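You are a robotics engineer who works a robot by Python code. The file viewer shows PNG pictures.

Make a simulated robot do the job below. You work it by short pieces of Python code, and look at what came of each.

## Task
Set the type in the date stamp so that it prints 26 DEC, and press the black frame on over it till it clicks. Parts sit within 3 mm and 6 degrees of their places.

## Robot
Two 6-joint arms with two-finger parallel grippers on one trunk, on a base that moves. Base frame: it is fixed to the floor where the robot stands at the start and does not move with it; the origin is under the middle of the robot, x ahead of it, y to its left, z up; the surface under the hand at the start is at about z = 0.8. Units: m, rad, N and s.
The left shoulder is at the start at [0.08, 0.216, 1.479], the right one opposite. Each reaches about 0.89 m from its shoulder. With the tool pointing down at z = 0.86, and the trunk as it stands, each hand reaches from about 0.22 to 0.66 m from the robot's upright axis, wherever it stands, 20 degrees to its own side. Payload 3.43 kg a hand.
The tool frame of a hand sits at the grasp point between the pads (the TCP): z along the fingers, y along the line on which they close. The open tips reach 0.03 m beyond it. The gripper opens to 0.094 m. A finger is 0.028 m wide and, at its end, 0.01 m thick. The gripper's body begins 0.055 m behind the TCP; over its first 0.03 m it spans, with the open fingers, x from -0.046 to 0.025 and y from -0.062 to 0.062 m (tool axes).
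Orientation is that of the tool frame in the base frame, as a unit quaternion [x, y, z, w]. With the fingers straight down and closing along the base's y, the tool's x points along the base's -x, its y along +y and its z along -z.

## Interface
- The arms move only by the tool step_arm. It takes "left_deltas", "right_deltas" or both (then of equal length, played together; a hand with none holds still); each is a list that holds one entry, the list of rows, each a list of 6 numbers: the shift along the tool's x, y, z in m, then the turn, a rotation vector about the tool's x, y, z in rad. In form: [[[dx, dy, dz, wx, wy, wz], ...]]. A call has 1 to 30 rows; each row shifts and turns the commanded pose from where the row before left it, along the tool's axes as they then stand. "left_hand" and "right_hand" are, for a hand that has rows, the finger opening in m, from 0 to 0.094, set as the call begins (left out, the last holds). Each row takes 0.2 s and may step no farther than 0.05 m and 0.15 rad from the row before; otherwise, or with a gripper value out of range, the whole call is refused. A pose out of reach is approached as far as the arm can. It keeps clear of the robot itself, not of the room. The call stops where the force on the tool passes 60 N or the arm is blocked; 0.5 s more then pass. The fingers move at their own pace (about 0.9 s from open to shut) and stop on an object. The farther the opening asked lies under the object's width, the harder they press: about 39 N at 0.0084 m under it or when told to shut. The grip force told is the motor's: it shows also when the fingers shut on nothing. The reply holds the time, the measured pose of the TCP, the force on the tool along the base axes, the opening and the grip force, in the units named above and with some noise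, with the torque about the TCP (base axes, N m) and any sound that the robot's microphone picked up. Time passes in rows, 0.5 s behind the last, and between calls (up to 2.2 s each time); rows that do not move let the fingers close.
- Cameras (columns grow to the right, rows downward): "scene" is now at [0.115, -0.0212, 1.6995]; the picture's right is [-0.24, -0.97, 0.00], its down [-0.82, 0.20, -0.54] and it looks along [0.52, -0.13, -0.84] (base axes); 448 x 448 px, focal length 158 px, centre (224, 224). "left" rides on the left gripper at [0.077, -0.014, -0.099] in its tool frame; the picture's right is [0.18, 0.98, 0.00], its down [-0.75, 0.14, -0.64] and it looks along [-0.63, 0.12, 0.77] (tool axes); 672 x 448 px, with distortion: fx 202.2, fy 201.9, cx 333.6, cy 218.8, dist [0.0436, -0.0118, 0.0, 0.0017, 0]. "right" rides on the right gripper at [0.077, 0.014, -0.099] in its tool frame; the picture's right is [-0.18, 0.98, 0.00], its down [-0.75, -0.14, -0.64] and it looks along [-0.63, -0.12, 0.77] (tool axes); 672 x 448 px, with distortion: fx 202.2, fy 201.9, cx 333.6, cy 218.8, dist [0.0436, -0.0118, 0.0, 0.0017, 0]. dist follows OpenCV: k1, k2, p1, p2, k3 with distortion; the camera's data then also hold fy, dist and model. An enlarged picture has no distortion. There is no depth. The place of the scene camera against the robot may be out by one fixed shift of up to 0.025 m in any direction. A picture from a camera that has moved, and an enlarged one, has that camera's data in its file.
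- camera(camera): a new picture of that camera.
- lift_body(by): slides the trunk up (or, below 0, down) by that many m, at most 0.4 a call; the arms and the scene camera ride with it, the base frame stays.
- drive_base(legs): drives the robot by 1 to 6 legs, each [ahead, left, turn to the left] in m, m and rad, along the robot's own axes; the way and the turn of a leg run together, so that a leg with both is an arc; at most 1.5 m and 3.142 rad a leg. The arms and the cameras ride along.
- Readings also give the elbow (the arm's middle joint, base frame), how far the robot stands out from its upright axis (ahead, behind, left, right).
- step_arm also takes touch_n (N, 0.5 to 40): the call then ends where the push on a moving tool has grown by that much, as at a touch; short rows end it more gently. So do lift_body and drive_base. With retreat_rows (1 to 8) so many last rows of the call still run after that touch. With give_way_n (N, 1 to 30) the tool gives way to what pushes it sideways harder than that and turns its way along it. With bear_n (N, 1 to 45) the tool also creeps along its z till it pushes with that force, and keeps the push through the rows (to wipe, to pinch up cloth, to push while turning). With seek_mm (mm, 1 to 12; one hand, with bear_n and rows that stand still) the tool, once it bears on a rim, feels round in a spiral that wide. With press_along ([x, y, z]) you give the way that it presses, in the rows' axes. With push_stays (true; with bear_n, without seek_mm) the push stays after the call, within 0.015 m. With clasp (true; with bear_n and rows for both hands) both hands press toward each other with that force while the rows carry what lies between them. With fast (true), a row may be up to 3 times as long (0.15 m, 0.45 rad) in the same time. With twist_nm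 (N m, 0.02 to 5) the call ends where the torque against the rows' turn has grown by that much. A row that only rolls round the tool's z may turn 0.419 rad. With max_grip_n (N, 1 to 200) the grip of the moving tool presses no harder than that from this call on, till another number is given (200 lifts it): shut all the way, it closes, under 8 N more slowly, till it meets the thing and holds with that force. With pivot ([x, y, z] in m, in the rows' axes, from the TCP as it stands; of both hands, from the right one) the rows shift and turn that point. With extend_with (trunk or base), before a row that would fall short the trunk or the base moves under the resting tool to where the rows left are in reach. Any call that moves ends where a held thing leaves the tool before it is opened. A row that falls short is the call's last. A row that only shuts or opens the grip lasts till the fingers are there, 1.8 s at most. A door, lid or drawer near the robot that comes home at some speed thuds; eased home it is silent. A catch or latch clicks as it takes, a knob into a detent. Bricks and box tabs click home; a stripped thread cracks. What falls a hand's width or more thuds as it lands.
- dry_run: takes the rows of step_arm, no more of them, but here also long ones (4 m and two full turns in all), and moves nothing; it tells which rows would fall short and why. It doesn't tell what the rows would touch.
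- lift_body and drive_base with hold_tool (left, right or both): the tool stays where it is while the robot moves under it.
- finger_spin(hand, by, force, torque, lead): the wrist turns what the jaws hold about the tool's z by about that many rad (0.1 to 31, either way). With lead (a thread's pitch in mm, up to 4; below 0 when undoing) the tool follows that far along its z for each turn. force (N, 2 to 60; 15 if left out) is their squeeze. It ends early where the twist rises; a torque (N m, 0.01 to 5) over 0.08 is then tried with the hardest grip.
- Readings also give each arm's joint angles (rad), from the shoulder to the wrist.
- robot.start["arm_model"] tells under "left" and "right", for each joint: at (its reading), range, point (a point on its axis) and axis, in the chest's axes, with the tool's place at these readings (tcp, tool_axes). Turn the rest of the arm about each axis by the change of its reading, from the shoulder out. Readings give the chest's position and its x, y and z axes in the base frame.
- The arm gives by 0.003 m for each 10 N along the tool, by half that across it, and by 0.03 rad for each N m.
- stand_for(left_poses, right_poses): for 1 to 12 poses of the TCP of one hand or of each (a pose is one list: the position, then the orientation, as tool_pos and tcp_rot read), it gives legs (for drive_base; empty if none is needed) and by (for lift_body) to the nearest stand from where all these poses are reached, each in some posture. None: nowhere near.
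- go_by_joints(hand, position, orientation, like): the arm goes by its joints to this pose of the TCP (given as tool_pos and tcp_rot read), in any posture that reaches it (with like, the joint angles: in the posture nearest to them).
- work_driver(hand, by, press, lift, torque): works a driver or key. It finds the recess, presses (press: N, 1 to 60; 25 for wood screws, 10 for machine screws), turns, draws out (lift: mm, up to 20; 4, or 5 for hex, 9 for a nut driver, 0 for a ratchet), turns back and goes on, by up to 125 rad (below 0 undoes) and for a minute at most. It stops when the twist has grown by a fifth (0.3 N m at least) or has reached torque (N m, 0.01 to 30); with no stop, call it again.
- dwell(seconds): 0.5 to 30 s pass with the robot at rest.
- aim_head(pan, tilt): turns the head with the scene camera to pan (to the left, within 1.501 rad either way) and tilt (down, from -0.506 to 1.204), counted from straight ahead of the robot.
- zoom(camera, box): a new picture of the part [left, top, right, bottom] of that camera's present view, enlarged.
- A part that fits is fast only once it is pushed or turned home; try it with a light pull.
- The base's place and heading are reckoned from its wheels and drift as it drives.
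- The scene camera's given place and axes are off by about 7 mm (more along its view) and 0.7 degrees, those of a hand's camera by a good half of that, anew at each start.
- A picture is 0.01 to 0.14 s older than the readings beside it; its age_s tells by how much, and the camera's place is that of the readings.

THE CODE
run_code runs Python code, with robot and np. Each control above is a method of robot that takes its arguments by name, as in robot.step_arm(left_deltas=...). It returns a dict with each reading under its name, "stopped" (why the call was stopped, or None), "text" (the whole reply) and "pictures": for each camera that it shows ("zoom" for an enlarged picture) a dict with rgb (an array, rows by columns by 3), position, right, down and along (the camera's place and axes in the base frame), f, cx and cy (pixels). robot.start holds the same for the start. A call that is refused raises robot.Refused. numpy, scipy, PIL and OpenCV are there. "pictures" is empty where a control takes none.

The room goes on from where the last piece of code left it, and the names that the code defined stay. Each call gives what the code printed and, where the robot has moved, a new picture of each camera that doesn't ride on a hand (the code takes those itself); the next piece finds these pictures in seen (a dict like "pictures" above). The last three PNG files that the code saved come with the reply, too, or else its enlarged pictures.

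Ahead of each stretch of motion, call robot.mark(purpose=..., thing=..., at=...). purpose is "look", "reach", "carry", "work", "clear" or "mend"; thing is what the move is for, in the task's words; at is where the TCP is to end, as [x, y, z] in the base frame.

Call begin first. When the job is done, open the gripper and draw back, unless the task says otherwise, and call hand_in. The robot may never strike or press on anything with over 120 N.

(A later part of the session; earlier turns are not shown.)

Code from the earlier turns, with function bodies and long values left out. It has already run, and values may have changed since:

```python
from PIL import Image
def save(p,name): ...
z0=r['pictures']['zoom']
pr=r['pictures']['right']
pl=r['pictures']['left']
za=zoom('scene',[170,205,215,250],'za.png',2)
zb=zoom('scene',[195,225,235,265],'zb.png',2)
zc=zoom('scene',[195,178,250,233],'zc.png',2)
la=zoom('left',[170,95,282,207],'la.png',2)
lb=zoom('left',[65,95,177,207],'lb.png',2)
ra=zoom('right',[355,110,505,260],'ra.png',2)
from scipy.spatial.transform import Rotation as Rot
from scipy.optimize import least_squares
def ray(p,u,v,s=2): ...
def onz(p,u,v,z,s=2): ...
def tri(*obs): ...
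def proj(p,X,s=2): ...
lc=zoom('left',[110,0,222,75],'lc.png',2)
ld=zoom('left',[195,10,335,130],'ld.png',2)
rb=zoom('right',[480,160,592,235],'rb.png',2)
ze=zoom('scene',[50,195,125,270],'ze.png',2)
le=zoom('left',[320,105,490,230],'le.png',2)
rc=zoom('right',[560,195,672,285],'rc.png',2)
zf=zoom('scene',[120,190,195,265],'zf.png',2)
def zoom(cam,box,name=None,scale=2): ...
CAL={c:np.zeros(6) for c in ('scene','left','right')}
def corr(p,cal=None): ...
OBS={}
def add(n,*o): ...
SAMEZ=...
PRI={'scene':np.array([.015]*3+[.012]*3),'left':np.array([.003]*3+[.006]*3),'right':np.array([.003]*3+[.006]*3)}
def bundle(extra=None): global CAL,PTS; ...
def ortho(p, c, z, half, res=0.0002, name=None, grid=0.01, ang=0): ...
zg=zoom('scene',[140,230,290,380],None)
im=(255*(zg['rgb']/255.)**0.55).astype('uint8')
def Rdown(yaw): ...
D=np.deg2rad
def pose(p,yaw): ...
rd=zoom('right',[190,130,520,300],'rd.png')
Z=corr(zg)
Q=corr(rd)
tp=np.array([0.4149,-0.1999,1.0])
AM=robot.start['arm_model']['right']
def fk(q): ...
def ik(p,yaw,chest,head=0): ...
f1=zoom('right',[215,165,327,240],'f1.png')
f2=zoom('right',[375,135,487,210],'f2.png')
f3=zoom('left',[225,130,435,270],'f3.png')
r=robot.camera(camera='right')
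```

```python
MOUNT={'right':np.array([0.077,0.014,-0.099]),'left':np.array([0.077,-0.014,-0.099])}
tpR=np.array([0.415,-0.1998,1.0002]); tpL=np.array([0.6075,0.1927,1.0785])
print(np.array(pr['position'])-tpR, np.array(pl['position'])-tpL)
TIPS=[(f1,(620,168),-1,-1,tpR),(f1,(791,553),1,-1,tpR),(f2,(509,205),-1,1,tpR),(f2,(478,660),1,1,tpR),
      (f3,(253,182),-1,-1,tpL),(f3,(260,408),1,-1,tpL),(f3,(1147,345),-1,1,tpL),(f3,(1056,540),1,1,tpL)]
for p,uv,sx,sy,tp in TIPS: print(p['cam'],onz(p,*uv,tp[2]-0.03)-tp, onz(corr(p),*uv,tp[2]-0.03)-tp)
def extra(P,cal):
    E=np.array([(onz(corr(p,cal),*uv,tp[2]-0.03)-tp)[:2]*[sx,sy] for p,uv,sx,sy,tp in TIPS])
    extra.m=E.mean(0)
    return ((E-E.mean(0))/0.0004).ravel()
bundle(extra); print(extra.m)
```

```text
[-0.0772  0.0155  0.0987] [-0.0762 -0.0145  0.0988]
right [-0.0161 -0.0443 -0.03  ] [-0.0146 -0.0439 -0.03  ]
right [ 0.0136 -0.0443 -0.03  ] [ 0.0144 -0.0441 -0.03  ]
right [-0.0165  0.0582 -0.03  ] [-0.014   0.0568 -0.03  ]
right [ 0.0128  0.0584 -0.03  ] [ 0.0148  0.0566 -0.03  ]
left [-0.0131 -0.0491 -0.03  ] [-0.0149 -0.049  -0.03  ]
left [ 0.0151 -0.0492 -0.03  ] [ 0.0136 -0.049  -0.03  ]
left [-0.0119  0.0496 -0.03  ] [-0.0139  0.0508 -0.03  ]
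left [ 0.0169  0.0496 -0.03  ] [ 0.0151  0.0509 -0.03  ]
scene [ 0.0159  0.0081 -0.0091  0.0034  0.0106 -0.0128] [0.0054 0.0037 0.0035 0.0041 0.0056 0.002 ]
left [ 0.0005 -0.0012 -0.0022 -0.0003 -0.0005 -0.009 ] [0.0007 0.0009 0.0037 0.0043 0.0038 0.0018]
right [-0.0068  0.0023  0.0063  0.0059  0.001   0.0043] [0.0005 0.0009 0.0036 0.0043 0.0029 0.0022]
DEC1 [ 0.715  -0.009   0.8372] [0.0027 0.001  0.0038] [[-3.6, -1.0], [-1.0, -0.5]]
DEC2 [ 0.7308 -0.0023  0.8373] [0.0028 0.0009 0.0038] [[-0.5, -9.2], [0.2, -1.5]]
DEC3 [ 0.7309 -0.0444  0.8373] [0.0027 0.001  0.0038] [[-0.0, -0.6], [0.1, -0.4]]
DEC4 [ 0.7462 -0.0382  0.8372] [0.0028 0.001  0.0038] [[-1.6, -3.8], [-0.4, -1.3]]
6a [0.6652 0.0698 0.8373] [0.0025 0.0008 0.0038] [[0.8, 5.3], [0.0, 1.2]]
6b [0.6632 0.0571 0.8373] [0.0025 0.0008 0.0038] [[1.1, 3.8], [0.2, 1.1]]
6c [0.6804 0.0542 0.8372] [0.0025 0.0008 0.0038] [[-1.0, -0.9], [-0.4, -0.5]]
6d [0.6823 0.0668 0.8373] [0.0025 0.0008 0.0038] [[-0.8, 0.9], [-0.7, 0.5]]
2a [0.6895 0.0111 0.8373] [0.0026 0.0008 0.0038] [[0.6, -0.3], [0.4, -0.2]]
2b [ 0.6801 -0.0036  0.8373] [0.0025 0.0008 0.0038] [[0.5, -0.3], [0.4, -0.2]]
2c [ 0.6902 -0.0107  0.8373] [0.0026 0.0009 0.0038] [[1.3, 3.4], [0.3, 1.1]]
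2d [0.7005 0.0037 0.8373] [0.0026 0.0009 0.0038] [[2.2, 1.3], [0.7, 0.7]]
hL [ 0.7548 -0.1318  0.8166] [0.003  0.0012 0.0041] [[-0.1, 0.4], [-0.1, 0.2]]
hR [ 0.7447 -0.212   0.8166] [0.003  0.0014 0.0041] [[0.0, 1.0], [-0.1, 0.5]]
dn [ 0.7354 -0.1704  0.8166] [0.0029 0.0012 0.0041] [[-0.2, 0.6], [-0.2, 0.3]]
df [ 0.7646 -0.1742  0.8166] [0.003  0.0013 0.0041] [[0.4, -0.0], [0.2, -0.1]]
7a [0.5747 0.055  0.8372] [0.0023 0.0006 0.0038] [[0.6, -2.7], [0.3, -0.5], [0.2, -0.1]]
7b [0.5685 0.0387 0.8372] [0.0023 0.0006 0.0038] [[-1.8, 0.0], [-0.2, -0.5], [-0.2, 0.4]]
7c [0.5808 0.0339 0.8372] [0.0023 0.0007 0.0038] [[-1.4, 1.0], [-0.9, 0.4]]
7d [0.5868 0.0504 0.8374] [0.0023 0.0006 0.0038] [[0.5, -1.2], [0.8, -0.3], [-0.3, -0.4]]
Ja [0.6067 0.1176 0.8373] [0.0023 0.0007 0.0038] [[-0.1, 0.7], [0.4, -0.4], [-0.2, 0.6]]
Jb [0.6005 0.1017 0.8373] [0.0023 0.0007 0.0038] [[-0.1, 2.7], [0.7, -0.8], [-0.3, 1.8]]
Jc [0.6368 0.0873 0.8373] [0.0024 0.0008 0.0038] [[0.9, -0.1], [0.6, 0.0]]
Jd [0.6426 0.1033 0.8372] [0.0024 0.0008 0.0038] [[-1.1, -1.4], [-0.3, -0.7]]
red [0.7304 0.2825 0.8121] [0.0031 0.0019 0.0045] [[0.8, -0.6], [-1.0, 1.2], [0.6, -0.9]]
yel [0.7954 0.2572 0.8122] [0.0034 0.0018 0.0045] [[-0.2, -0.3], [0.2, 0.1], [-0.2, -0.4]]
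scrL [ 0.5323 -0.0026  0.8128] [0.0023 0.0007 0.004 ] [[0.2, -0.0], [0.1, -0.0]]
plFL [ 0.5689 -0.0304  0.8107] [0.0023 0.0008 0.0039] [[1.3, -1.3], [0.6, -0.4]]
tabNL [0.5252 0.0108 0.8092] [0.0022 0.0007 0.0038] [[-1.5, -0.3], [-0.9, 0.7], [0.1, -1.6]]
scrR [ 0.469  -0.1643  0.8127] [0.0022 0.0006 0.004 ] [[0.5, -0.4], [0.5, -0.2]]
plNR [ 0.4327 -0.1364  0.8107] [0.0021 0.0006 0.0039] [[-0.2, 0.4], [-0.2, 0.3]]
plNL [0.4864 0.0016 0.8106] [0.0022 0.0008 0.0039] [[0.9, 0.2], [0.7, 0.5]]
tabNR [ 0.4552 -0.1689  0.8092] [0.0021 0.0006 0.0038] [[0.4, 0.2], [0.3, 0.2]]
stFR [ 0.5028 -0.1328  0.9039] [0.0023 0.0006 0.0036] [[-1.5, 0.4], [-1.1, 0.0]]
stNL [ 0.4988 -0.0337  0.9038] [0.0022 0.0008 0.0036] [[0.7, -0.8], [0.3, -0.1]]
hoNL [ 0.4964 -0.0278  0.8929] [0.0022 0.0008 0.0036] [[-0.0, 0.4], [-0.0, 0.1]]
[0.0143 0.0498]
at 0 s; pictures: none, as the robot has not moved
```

```python
robot.mark(purpose='reach',thing='type piece 2',at=[0.555,-0.08,1.0])
r=robot.drive_base(legs=[[0.14,0.12,0.0]])
print(r['text']); LAST=r
def cam(c,name=None):
    p=robot.camera(camera=c)['pictures'][c]; p['cam']=c
    if name: Image.fromarray(np.asarray(p['rgb']).astype('uint8')).resize((p['rgb'].shape[1]*2,p['rgb'].shape[0]*2),Image.LANCZOS).save(name)
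    return p
p1=cam('right','r1.png')
```

```text
t: 2.5
left_tool_pos: [0.7456, 0.3134, 1.0768]
left_tcp_rot: [0.0, 1.0, 0.0, -0.001]
left_contact_force: [-0.2, 0.5, -0.1]
left_moment: [0.02, 0.02, 0.03]
left_opening: 0.0939
left_grip_force: 0.0
left_joint angles: [-0.044, 0.557, 0.0, 1.424, 0.0, -1.981, 0.044]
left_elbow: [0.4416, 0.3248, 1.1898]
right_tool_pos: [0.5526, -0.0795, 1.0001]
right_tcp_rot: [0.0, 1.0, -0.001, -0.001]
right_contact_force: [0.2, -0.2, -0.3]
right_moment: [0.01, 0.01, -0.02]
right_opening: 0.0941
right_grip_force: 0.0
right_joint angles: [-0.047, -0.023, 0.0, 1.991, 0.0, -1.969, 0.047]
right_elbow: [0.2468, -0.0957, 1.114]
trunk travel left (down, up): [-0.81, 0.03]
robot x, y, heading: [0.1404, 0.1183, -0.001]
stands out: [0.655, 0.405, 0.382, 0.382]
chest position: [0.1384, 0.122, 1.4783]
chest axes: [[1.0, -0.0007, -0.0011], [0.0007, 1.0, -0.0009], [0.0011, 0.0009, 1.0]]
head pan, tilt: [-0.246, 1.004]
at 2 s; pictures: scene, r1.png
```

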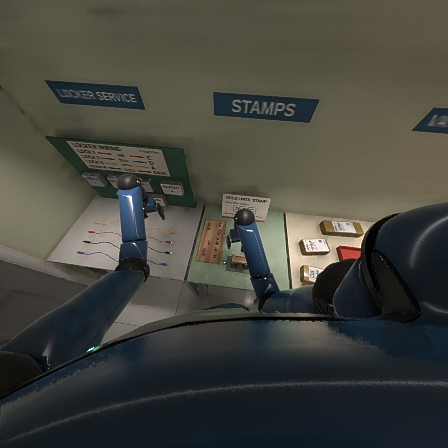

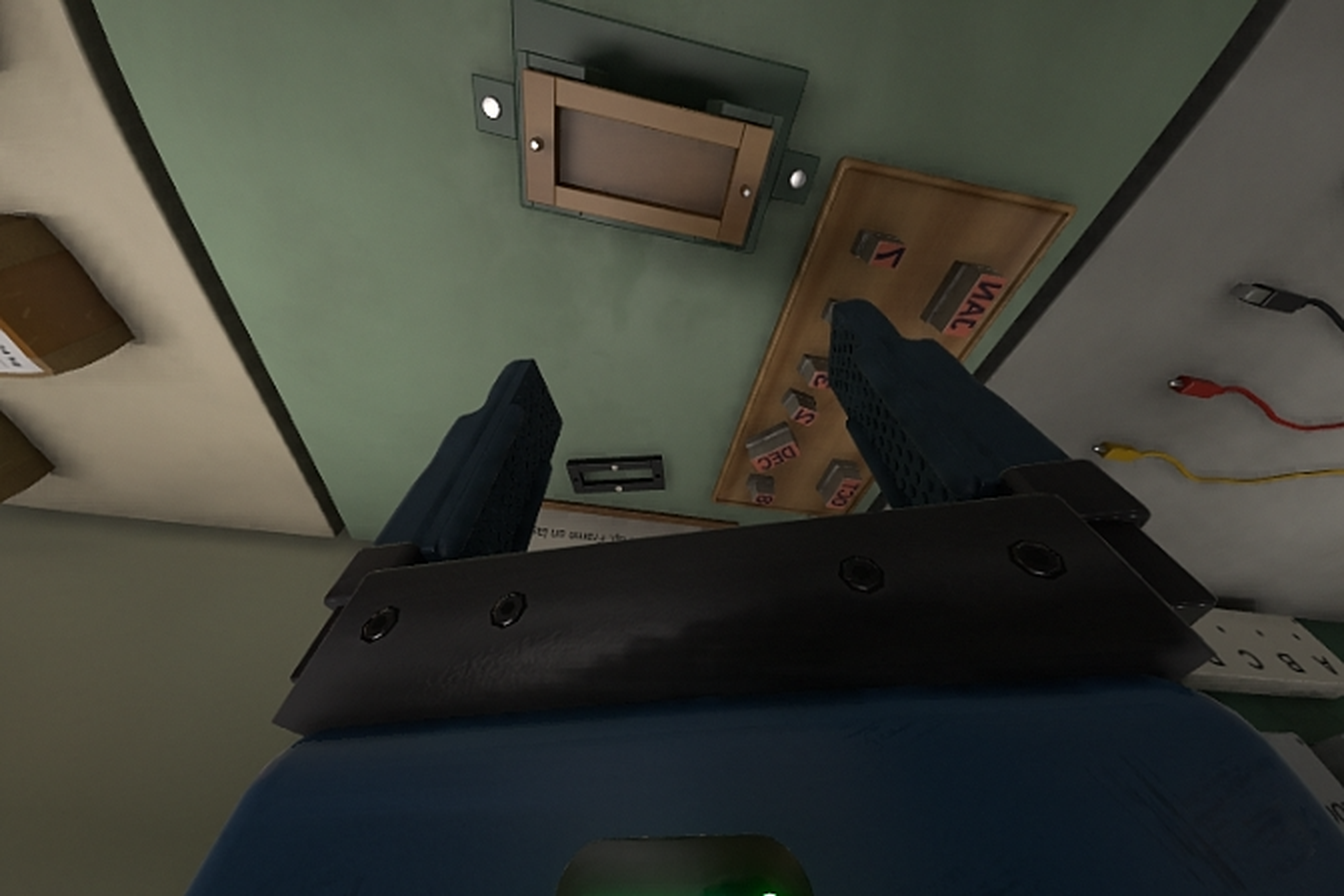

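```python
s1=zoom('right',[230,10,415,135],'s1.png')
t1=zoom('right',[275,165,440,265],'t1.png')
u1=zoom('right',[380,65,545,175],'u1.png')
for p in (p1,s1,t1,u1): print({k:v for k,v in p.items() if k!='rgb'})
```

```text
{'position': array([ 0.4764, -0.0643,  1.0992]), 'right': array([ 0.1852,  0.9827, -0.0005]), 'down': array([ 0.7541, -0.1418,  0.6413]), 'along': array([ 0.6301, -0.1192, -0.7673]), 'f': 202.2, 'cx': 333.6, 'cy': 218.8, 'fy': 201.9, 'dist': array([ 0.0436, -0.0118,  0.    ,  0.0017,  0.    ]), 'model': 'radial', 'age_s': 0.04, 'cam': 'right'}
{'position': array([ 0.4764, -0.0643,  1.0992]), 'right': array([ 0.1852,  0.9827, -0.0005]), 'down': array([ 0.7541, -0.1418,  0.6413]), 'along': array([ 0.6301, -0.1192, -0.7673]), 'f': 745.0, 'cx': 376.5, 'cy': 749.5, 'age_s': 0.04, 'cam': 'right'}
{'position': array([ 0.4764, -0.0643,  1.0992]), 'right': array([ 0.1852,  0.9827, -0.0005]), 'down': array([ 0.7541, -0.1418,  0.6413]), 'along': array([ 0.6301, -0.1192, -0.7673]), 'f': 831.1, 'cx': 240.3, 'cy': 239.4, 'age_s': 0.04, 'cam': 'right'}
{'position': array([ 0.4764, -0.0643,  1.0992]), 'right': array([ 0.1852,  0.9827, -0.0005]), 'down': array([ 0.7541, -0.1418,  0.6413]), 'along': array([ 0.6301, -0.1192, -0.7673]), 'f': 837.1, 'cx': -179.1, 'cy': 623.2, 'age_s': 0.04, 'cam': 'right'}
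at 2 s; pictures: s1.png, t1.png, u1.png
```

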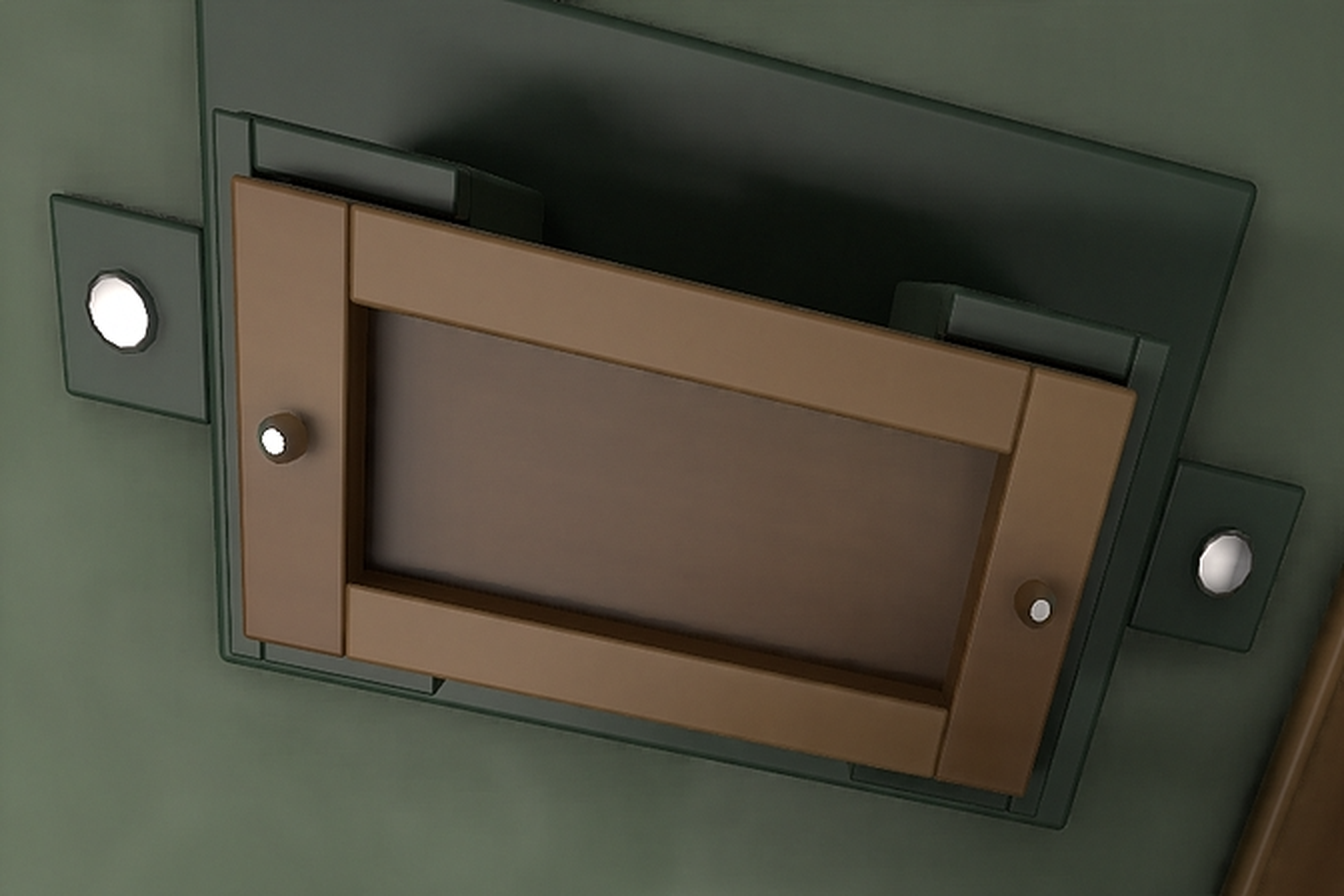

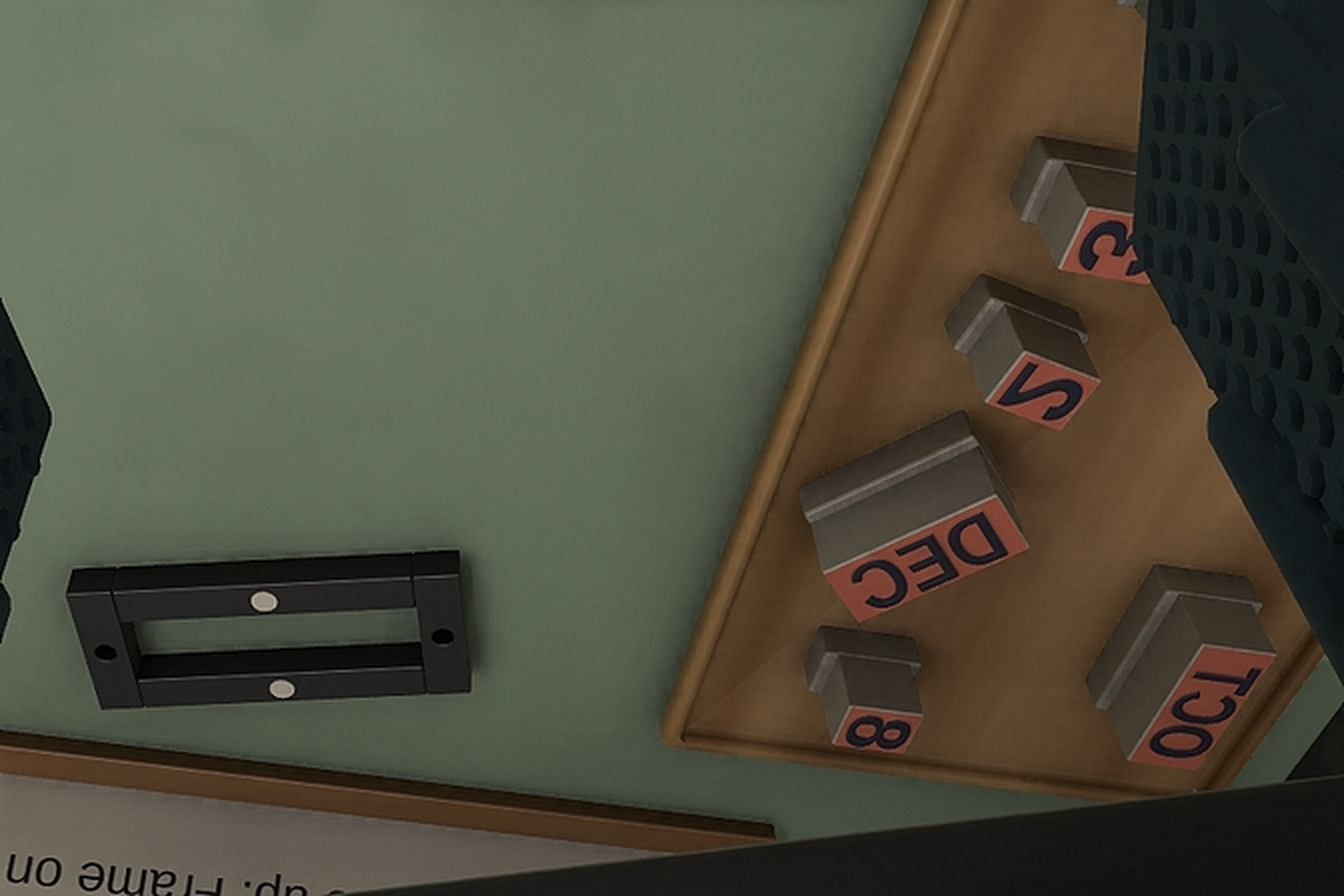

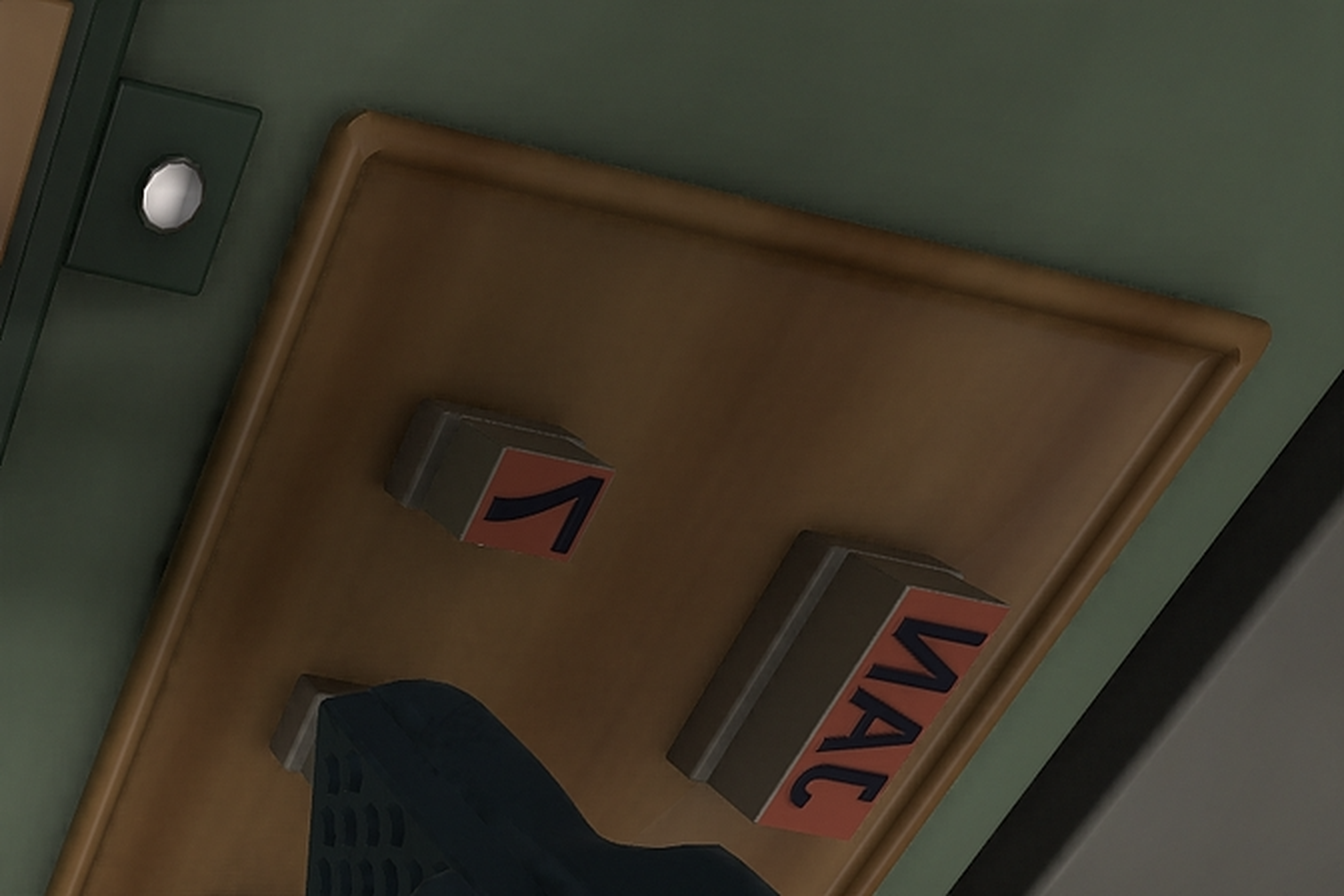

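```python
for p in (z0,za,zb,zc,ze,zf,zg): p['view']='S0'
for p in (la,lb,lc,ld,le,pl,f3): p['view']='L0'
for p in (ra,rb,rc,pr,rd,f1,f2): p['view']='R0'
for p in (p1,s1,t1,u1): p['view']='R1'
CAL['odo']=np.zeros(6)
PRI['odo']=np.array([.004,.004,.0005,.001,.001,.01])
PRI['right']=np.array([.004]*3+[.006]*3)
def corr(p,cal=None,view=True):
    cal=cal or CAL
    c=cal[p['cam']]
    R=np.stack([p['right'],p['down'],p['along']],1)
    U,_,Vt=np.linalg.svd(R);R=U@Vt
    pos=np.array(p['position'])+R@c[:3]
    R2=R@Rot.from_rotvec(c[3:]).as_matrix()
    v=p.get('view')
    if view and v in cal:
        pos=pos+cal[v][:3]; R2=Rot.from_rotvec(cal[v][3:]).as_matrix()@R2
    if view and v in('S0','L0','R0'):
        o=cal['odo']; Ro=Rot.from_rotvec(o[3:]).as_matrix(); c0=np.array([0,0,.85]); pos=Ro@(pos-c0)+c0+o[:3]; R2=Ro@R2
    q=dict(p); q['position']=pos; q['right'],q['down'],q['along']=R2.T
    return q
def newview(v):
    CAL[v]=np.zeros(6); PRI[v]=np.array([.0005]*3+[.001]*3)
for v in ('R0','L0','R1'): newview(v)
def extra(P,cal):
    E=np.array([(onz(corr(p,cal,False),*uv,tp[2]-0.03)-tp)[:2]*[sx,sy] for p,uv,sx,sy,tp in TIPS])
    extra.m=E.mean(0)
    return ((E-E.mean(0))/0.0005).ravel()
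def bundle(extra=None,show=None):
    global CAL,PTS
    names=list(OBS); cams=list(CAL); nc=6*len(cams)
    def init(n):
        if n in PTS: return PTS[n]
        if len({o[0]['view'] for o in OBS[n]})>1: return tri(*[(corr(o[0]),o[1],o[2]) for o in OBS[n]])[0]
        o=OBS[n][0]; return onz(corr(o[0]),o[1],o[2],0.85)
    x0=np.concatenate([CAL[c] for c in cams]+[init(n) for n in names])
    pics={id(o[0]):o[0] for n in names for o in OBS[n]}
    by={k:[(i,o[1],o[2]) for i,n in enumerate(names) for o in OBS[n] if id(o[0])==k] for k in pics}
    by={k:(np.array([a[0] for a in v]),np.array([a[1:] for a in v])) for k,v in by.items()}
    def f(x,det=False):
        cal={c:x[6*i:6*i+6] for i,c in enumerate(cams)}; X=x[nc:].reshape(-1,3); P=dict(zip(names,X))
        r=[cal[c]/PRI[c] for c in cams]; Dd={}
        for k,p in pics.items():
            e=proj(corr(p,cal),X[by[k][0]])-by[k][1]; w=e.ravel()/(3.0 if p['cam']=='scene' else 1.5)
            r.append(np.sign(w)*np.sqrt(2*(np.sqrt(1+w*w)-1)))
            if det:
                for i,ee in zip(by[k][0],e): Dd.setdefault(names[i],[]).append((p['view'],*np.round(ee,1).tolist()))
        for g in SAMEZ:
            z=np.array([P[k][2] for k in g]); r.append((z-z.mean())/0.0002)
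        if extra: r.append(extra(P,cal))
        return (cal,P,Dd) if det else np.concatenate(r)
    s=least_squares(f,x0,x_scale=0.001,max_nfev=30)
    CAL,PTS,Dd=f(s.x,True)
    cov=np.linalg.inv(s.jac.T@s.jac); sd=np.sqrt(np.diag(cov))
    for i,c in enumerate(cams): print(c,CAL[c],sd[6*i:6*i+6])
    for i,n in enumerate(names):
        if show is None or n.startswith(show): print(n,PTS[n],sd[nc+3*i:nc+3+3*i],Dd[n])
for k,uv in {'DEC1':(996,495),'DEC2':(1029,547),'DEC3':(824,572),'DEC4':(861,622),'2a':(1100,380),'2b':(1025,350),'2c':(985,402),'2d':(1060,431),'hL':(442,637),'hR':(105,652),'dn':(264,601),'df':(282,689)}.items(): add(k,(t1,*uv))
for k,uv in {'7a':(615,467),'7b':(505,446),'7c':(461,541),'7d':(570,561),'Ja':(1008,605),'Jb':(906,586),'Jc':(753,822),'Jd':(851,840)}.items(): add(k,(u1,*uv))
for k,uv in {'scrL':(1225,562),'scrR':(120,311),'plFL':(1063,827),'plNL':(1255,187),'tabNL':(1304,488),'tabNR':(51,196),'stFR':(244,637),'stNL':(1136,391),'hoNL':(1169,345),
  'inNR':(351,301),'inFR':(347,583),'inNL':(1011,453),'inFL':(948,707),'stNR':(232,176),'stFL':(1022,795)}.items(): add(k,(s1,*uv))
for k,uv in {'inFL':(285,288),'inFR':(552,320),'inNL':(266,376),'inNR':(537,408),'stFL':(243,258),'stNR':(583,440)}.items(): add(k,(zb,*uv))
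SAMEZ[5]+=['inFL','inFR','inNL','inNR','stFL','stNR']
bundle(extra); print(extra.m)
```

```text
scene [ 0.0186  0.0062 -0.0092  0.0009  0.0078 -0.0115] [0.0031 0.0032 0.0029 0.0034 0.0032 0.0022]
left [ 0.0001 -0.0011 -0.0027  0.0001  0.0015 -0.0075] [0.0005 0.0007 0.0024 0.0034 0.0024 0.0018]
right [-0.0067  0.0026  0.006   0.0077  0.0005  0.0041] [0.0004 0.0006 0.0023 0.0022 0.0022 0.0017]
odo [-0.0008 -0.0005  0.0002  0.0006  0.     -0.0006] [0.0009 0.0011 0.0004 0.0009 0.0008 0.0016]
R0 [0.     0.     0.0001 0.0006 0.0004 0.    ] [0.0005 0.0005 0.0005 0.0009 0.0009 0.001 ]
L0 [-0.     -0.      0.0001  0.0001 -0.0001 -0.0001] [0.0005 0.0005 0.0005 0.001  0.001  0.001 ]
R1 [ 0.      0.     -0.0002 -0.0004 -0.0002 -0.    ] [0.0005 0.0005 0.0004 0.0009 0.0009 0.001 ]
DEC1 [ 0.7139 -0.0094  0.8375] [0.0017 0.0008 0.0024] [('S0', -4.6, -1.5), ('L0', -0.4, 0.4), ('R1', -0.1, -0.8)]
DEC2 [ 0.7297 -0.0027  0.8376] [0.0017 0.0008 0.0024] [('S0', -1.4, -9.8), ('L0', 0.7, -0.5), ('R1', -0.8, -0.2)]
DEC3 [ 0.7293 -0.0449  0.8375] [0.0018 0.0008 0.0024] [('S0', -0.6, -0.3), ('L0', -0.2, -1.1), ('R1', 0.5, 1.5)]
DEC4 [ 0.7449 -0.0383  0.8376] [0.0018 0.0009 0.0024] [('S0', -3.4, -4.3), ('L0', 0.9, -0.2), ('R1', -1.6, -0.5)]
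6a [0.6639 0.0692 0.8375] [0.0016 0.0008 0.0024] [('S0', 0.9, 5.9), ('L0', -0.0, 0.4)]
6b [0.6619 0.0565 0.8375] [0.0016 0.0008 0.0024] [('S0', 1.2, 4.3), ('L0', 0.0, 0.3)]
6c [0.6793 0.0537 0.8375] [0.0016 0.0008 0.0024] [('S0', -1.3, -1.0), ('L0', -0.1, -0.1)]
6d [0.681  0.0664 0.8375] [0.0016 0.0008 0.0024] [('S0', -1.1, 1.3), ('L0', -0.2, 0.2)]
2a [0.6885 0.0103 0.8375] [0.0016 0.0008 0.0024] [('S0', 1.1, -0.8), ('L0', -0.8, 0.3), ('R1', 0.8, -0.2)]
2b [ 0.6787 -0.0041  0.8375] [0.0016 0.0007 0.0024] [('S0', 0.2, -0.0), ('L0', 0.2, -0.6), ('R1', 0.1, 0.7)]
2c [ 0.6893 -0.0115  0.8375] [0.0017 0.0008 0.0024] [('S0', 1.6, 2.2), ('L0', -1.0, 2.6), ('R1', 0.6, -1.3)]
2d [0.6994 0.003  0.8375] [0.0017 0.0008 0.0024] [('S0', 2.5, 0.8), ('L0', -0.4, 1.3), ('R1', 0.3, -1.0)]
hL [ 0.7537 -0.1327  0.8158] [0.002  0.001  0.0026] [('R1', 0.6, 0.4), ('S0', 0.6, 0.3), ('L0', -0.4, -0.2)]
hR [ 0.7434 -0.2127  0.8158] [0.002  0.0012 0.0026] [('R1', 0.6, 0.4), ('S0', 0.4, 0.9), ('L0', -0.4, -0.1)]
dn [ 0.7342 -0.1711  0.8158] [0.0019 0.0011 0.0026] [('R1', -0.3, 0.0), ('S0', 0.0, 0.6), ('L0', 0.3, -0.0)]
df [ 0.7634 -0.1749  0.8158] [0.002  0.0011 0.0026] [('R1', -0.9, -0.2), ('S0', 0.5, -0.3), ('L0', 0.7, 0.0)]
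7a [0.5734 0.0544 0.8375] [0.0014 0.0007 0.0024] [('S0', 0.8, -2.3), ('L0', 0.1, -0.8), ('R0', 0.7, -0.5), ('R1', -0.4, 1.5)]
7b [0.5673 0.0382 0.8375] [0.0014 0.0007 0.0024] [('S0', -2.0, 0.2), ('L0', 0.0, -0.3), ('R0', 0.7, 0.2), ('R1', -1.0, 0.2)]
7c [0.5796 0.0336 0.8376] [0.0014 0.0007 0.0024] [('S0', -2.2, 1.2), ('L0', 0.1, 0.8), ('R1', -0.7, -0.8)]
7d [0.5857 0.0499 0.8376] [0.0015 0.0007 0.0024] [('S0', 0.5, -1.1), ('L0', 0.9, 0.2), ('R0', 0.3, -0.1), ('R1', -1.2, -0.3)]
Ja [0.6055 0.117  0.8375] [0.0015 0.0008 0.0024] [('S0', 0.6, 1.4), ('L0', -0.1, -1.1), ('R0', -0.5, -0.1), ('R1', 1.4, 1.6)]
Jb [0.5994 0.101  0.8375] [0.0015 0.0007 0.0024] [('S0', 0.6, 3.1), ('L0', 0.0, -1.1), ('R0', -1.0, 1.6), ('R1', 2.4, -0.0)]
Jc [0.6356 0.0866 0.8375] [0.0015 0.0008 0.0024] [('S0', 1.4, 0.4), ('L0', 0.1, -0.5), ('R1', 0.2, 0.6)]
Jd [0.6417 0.103  0.8376] [0.0016 0.0008 0.0024] [('S0', -1.9, -1.5), ('L0', 0.8, 0.6), ('R1', -1.2, -1.2)]
red [0.7299 0.2824 0.8119] [0.0021 0.0014 0.0027] [('S0', 1.1, -0.2), ('L0', -0.9, 1.2), ('R0', 0.4, -0.8)]
yel [0.7949 0.257  0.8119] [0.0023 0.0014 0.0027] [('S0', 0.1, -0.0), ('L0', 0.3, -0.2), ('R0', -0.1, 0.1)]
scrL [ 0.5311 -0.003   0.8129] [0.0014 0.0007 0.0025] [('S0', 0.1, 0.2), ('L0', 0.3, -0.1), ('R1', -0.4, 0.1)]
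plFL [ 0.5677 -0.0309  0.8107] [0.0015 0.0007 0.0025] [('S0', 1.3, -1.3), ('L0', 0.4, -0.2), ('R1', -0.3, 0.1)]
tabNL [0.524  0.0103 0.8094] [0.0014 0.0007 0.0025] [('R0', 0.3, -2.5), ('S0', -1.5, 0.1), ('L0', -0.9, 0.3), ('R1', 0.5, 1.3)]
scrR [ 0.4677 -0.1646  0.8128] [0.0014 0.0008 0.0025] [('S0', -0.3, -0.8), ('R1', -0.7, 0.2), ('R0', 1.4, -0.3)]
plNR [ 0.4314 -0.1368  0.8107] [0.0014 0.0008 0.0025] [('S0', -0.5, 0.3), ('R0', -0.1, 0.0)]
plNL [0.4853 0.0013 0.8107] [0.0014 0.0007 0.0025] [('S0', 0.2, 0.1), ('R1', -0.4, -0.1), ('R0', 0.8, 0.5)]
tabNR [ 0.4536 -0.1695  0.8094] [0.0014 0.0008 0.0025] [('S0', 0.9, 0.4), ('R1', 0.1, 0.3), ('R0', -0.0, -0.7)]
stFR [ 0.5014 -0.1338  0.9043] [0.0014 0.0007 0.0023] [('S0', -0.9, 0.2), ('R1', 0.7, -0.2), ('R0', -2.4, -0.2)]
stNL [ 0.4977 -0.0344  0.9042] [0.0013 0.0006 0.0023] [('R0', 0.2, 0.5), ('S0', -0.2, -1.2), ('R1', -0.2, -0.4)]
hoNL [ 0.4953 -0.0286  0.8933] [0.0013 0.0006 0.0024] [('R0', -0.7, 0.6), ('S0', -0.5, 0.1), ('R1', 0.8, -0.7)]
inNR [ 0.4756 -0.1115  0.9043] [0.0013 0.0007 0.0023] [('S0', 1.0, 0.7), ('R1', 0.1, 0.0)]
inFR [ 0.4986 -0.1206  0.9043] [0.0013 0.0007 0.0023] [('S0', 0.9, 0.7), ('R1', 0.1, 0.0)]
inNL [ 0.5006 -0.0475  0.9043] [0.0013 0.0006 0.0023] [('S0', 0.5, -1.5), ('R1', 0.1, -0.1)]
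inFL [ 0.5235 -0.0566  0.9043] [0.0014 0.0006 0.0023] [('S0', 0.5, -0.2), ('R1', 0.1, -0.0)]
stNR [ 0.4645 -0.1195  0.9043] [0.0013 0.0007 0.0023] [('S0', -3.9, 1.4), ('R1', -0.2, 0.1)]
stFL [ 0.5346 -0.0489  0.9043] [0.0014 0.0006 0.0023] [('S0', 4.6, -1.7), ('R1', 0.3, -0.1)]
[0.0143 0.0499]
at 2 s; pictures: none, as the robot has not moved
```

```python
def fitz(p,xy,uv,dirv=None):
    q=corr(p)
    if dirv is None:
        s=least_squares(lambda z: proj(q,np.r_[xy[:2],z[0]])-uv,[xy[2]]); return s.x-xy[2],s.fun
U=(PTS['Jb']-PTS['Ja']);U/=np.linalg.norm(U)
print('shoulder',fitz(u1,PTS['Jb'],(849,549)), fitz(rb,PTS['Jb'],(740,535)))
for w in (.0025,.003,.0035): print(w,'foot',fitz(u1,PTS['Jb']+w*U,(832,545)),fitz(u1,PTS['Jb']+w*U,(802,530)),fitz(rb,PTS['Jb']+w*U,(674,494)))
print('slot',fitz(s1,PTS['inFR'],(363,568)),fitz(s1,PTS['inFL'],(944,691)),fitz(zb,PTS['inFL'],(288,303)))
def rect(keys):
    P=np.array([PTS[k] for k in keys]); c=P.mean(0)
    u=(P[0]-P[1]+P[3]-P[2])/2; v=(P[3]-P[0]+P[2]-P[1])/2
    return c,np.degrees(np.arctan2(u[1],u[0])),np.degrees(np.arctan2(v[1],v[0])),np.linalg.norm(u),np.linalg.norm(v)
for ks in (['2a','2b','2c','2d'],['6a','6b','6c','6d'],['DEC1','DEC3','DEC4','DEC2'],['inNL','inNR','inFR','inFL'],['stNL','stNR','stFR','stFL']): print(ks[0],rect(ks))
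# motion helpers
CMD={'p':np.array(LAST['right_tool_pos']),'yaw':0.0}
def plan(wps,vmax=0.035,wmax=0.14,n=None):
    # smooth path through (x,y,z,yaw) way points, eased at both ends
    from scipy.interpolate import PchipInterpolator
    W=np.array([np.r_[CMD['p'],CMD['yaw']]]+[np.array(w,float) for w in wps])
    d=np.maximum(np.linalg.norm(np.diff(W[:,:3],axis=0),axis=1)/vmax,np.abs(np.diff(W[:,3]))/wmax)+1e-6
    s=np.r_[0,np.cumsum(d)]; f=PchipInterpolator(s,W)
    N=n or max(2,int(np.ceil(s[-1]*1.15)))
    while True:
        t=np.linspace(0,1,N+1); t=t-0.55*np.sin(2*np.pi*t)/(2*np.pi)-0.25*np.sin(4*np.pi*t)/(4*np.pi)
        Q=f(t*s[-1]); rows=[]
        for a,b in zip(Q[:-1],Q[1:]):
            rows.append(list(map(float,Rdown(a[3]).inv().apply(b[:3]-a[:3])))+[0.,0.,float(-(b[3]-a[3]))])
        A=np.array(rows)
        if np.linalg.norm(A[:,:3],axis=1).max()<0.049 and np.abs(A[:,5]).max()<0.149: return rows,W[-1]
        N+=1
rows,_=plan([(0.689,-0.0006,0.905,D(-34.3))])
print(len(rows)); print(robot.dry_run(right_deltas=[rows])['text'])
rows,_=plan([(0.7486,-0.1728,0.838,D(82.6))])
print(robot.dry_run(right_deltas=[rows])['text'])
```

```text
shoulder (array([-0.0165]), array([-1.471 ,  2.6051])) (array([-0.0163]), array([-1.3296,  1.746 ]))
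0.0025 foot (array([-0.0172]), array([-1.2614,  2.2171])) (array([-0.0259]), array([-0.3725,  0.6548])) (array([-0.0255]), array([-1.317 ,  1.7208]))
0.003 foot (array([-0.0166]), array([-1.7078,  2.9972])) (array([-0.0252]), array([-0.8071,  1.4164])) (array([-0.025]), array([-2.2164,  2.8929]))
0.0035 foot (array([-0.0159]), array([-2.1573,  3.7802])) (array([-0.0244]), array([-1.2446,  2.1809])) (array([-0.0246]), array([-3.1189,  4.0667]))
slot (array([-0.0096]), array([1.329 , 1.7191])) (array([-0.0079]), array([-2.7016,  1.238 ])) (array([-0.0084]), array([-0.0447,  0.0072]))
2a (array([ 0.689 , -0.0006,  0.8375]), np.float64(55.51986952320601), np.float64(-34.138316113758876), np.float64(0.017526266464679655), np.float64(0.013041237393133037))
6a (array([0.6715, 0.0614, 0.8375]), np.float64(81.70992647383943), np.float64(-9.325376158025577), np.float64(0.01280425733188011), np.float64(0.017484557681305874))
DEC1 (array([ 0.7295, -0.0238,  0.8375]), np.float64(113.32430155636558), np.float64(22.923971949135527), np.float64(0.03870836279734473), np.float64(0.017064449109912526))
inNL (array([ 0.4996, -0.0841,  0.9043]), np.float64(68.72071215926884), np.float64(-21.642332139892087), np.float64(0.06868966837697482), np.float64(0.02469173130176024))
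stNL (array([ 0.4996, -0.0841,  0.9043]), np.float64(68.65264160453975), np.float64(-21.341721733151243), np.float64(0.09126283639751712), np.float64(0.039607482494624875))
7
every row is in reach
right hand would fall short: row 13, 14 (row 13: the arm is stretched; short by 0.003 m and 0.017 rad; the last pose is in reach with the trunk moved by -0.1 m; with extend_with the robot looks for a place from which the rows are in reach)
at 2 s; pictures: scene
```

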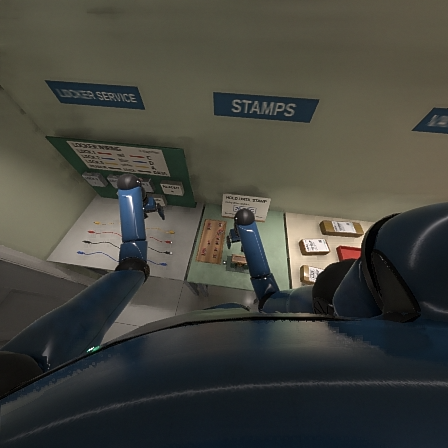

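```python
def brief(r):
    R=Rot.from_quat(r['right_tcp_rot']); e=(R*Rdown(CMD['yaw']).inv()).as_rotvec()
    print('t',r['t'],'pos',r['right_tool_pos'],'cmd',CMD['p'],'yaw',round(np.degrees(CMD['yaw']),2),'roterr',np.degrees(e).round(2),'F',r['right_contact_force'],'M',r['right_moment'],'open',r['right_opening'],'grip',r['right_grip_force'],'stopped',r['stopped'])
    known=('t:','left_','right_tool','right_tcp','right_contact_force:','right_moment','right_open','right_grip','right_elbow','trunk','robot x','stands','chest axes','head')
    for l in r['text'].split('\n'):
        if not l.startswith(known): print('  ',l)
def go(wps,hand=None,vmax=0.035,n=None,hold=0,**kw):
    global LAST
    rows,end=plan(wps,vmax=vmax,n=n); rows+= [[0.]*6]*hold
    if hand is not None: kw['right_hand']=hand
    r=robot.step_arm(right_deltas=[rows],**kw); LAST=r
    CMD['p']=end[:3];CMD['yaw']=end[3]
    brief(r); return r
def still(n,hand=None,**kw):
    global LAST
    if hand is not None: kw['right_hand']=hand
    r=robot.step_arm(right_deltas=[[[0.]*6]*n],**kw); LAST=r; brief(r); return r
def zat(X,w,name,view,c='right'):
    p=cam(c); u,v=proj(corr(p),X,1); h=w*2/3 if c!='scene' else w
    W=672 if c!='scene' else 448
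    l=int(np.clip(u-w/2,0,W-w)); t=int(np.clip(v-h/2,0,448-h))
    q=zoom(c,[l,t,int(l+w),int(t+h)],name); q['view']=view
    q['tcp']=np.array(LAST['right_tool_pos']); q['rot']=Rot.from_quat(LAST['right_tcp_rot'])
    return q
robot.mark(purpose='reach',thing='type piece 2',at=[0.689,-0.0006,0.8555])
go([(0.675,-0.009,0.925,D(-31)),(0.689,-0.0006,0.885,D(-34.3))],hand=0.034)
a2=zat((0.689,-0.0006,0.84),150,'a2.png','R2')
b2=zat((0.65,0.05,0.8375),210,'b2.png','R2')
p2=cam('right','r2.png')
```

```text
t 4.5 pos [0.6876, -0.0015, 0.8848] cmd [ 0.689  -0.0006  0.885 ] yaw -34.3 roterr [ 0.07  0.22 -0.25] F [-0.9, 0.4, 0.7] M [-0.01, -0.03, -0.01] open 0.0337 grip 0.0 stopped None
   right_joint angles: [-0.197, 0.38, 0.0, 1.1, 0.003, -1.48, 0.799]
   right joints allow a turn about the tool's z of: [2.094, -3.665]
   chest position: [0.136, 0.1191, 1.4792]
at 4 s; pictures: scene, a2.png, b2.png, r2.png
```

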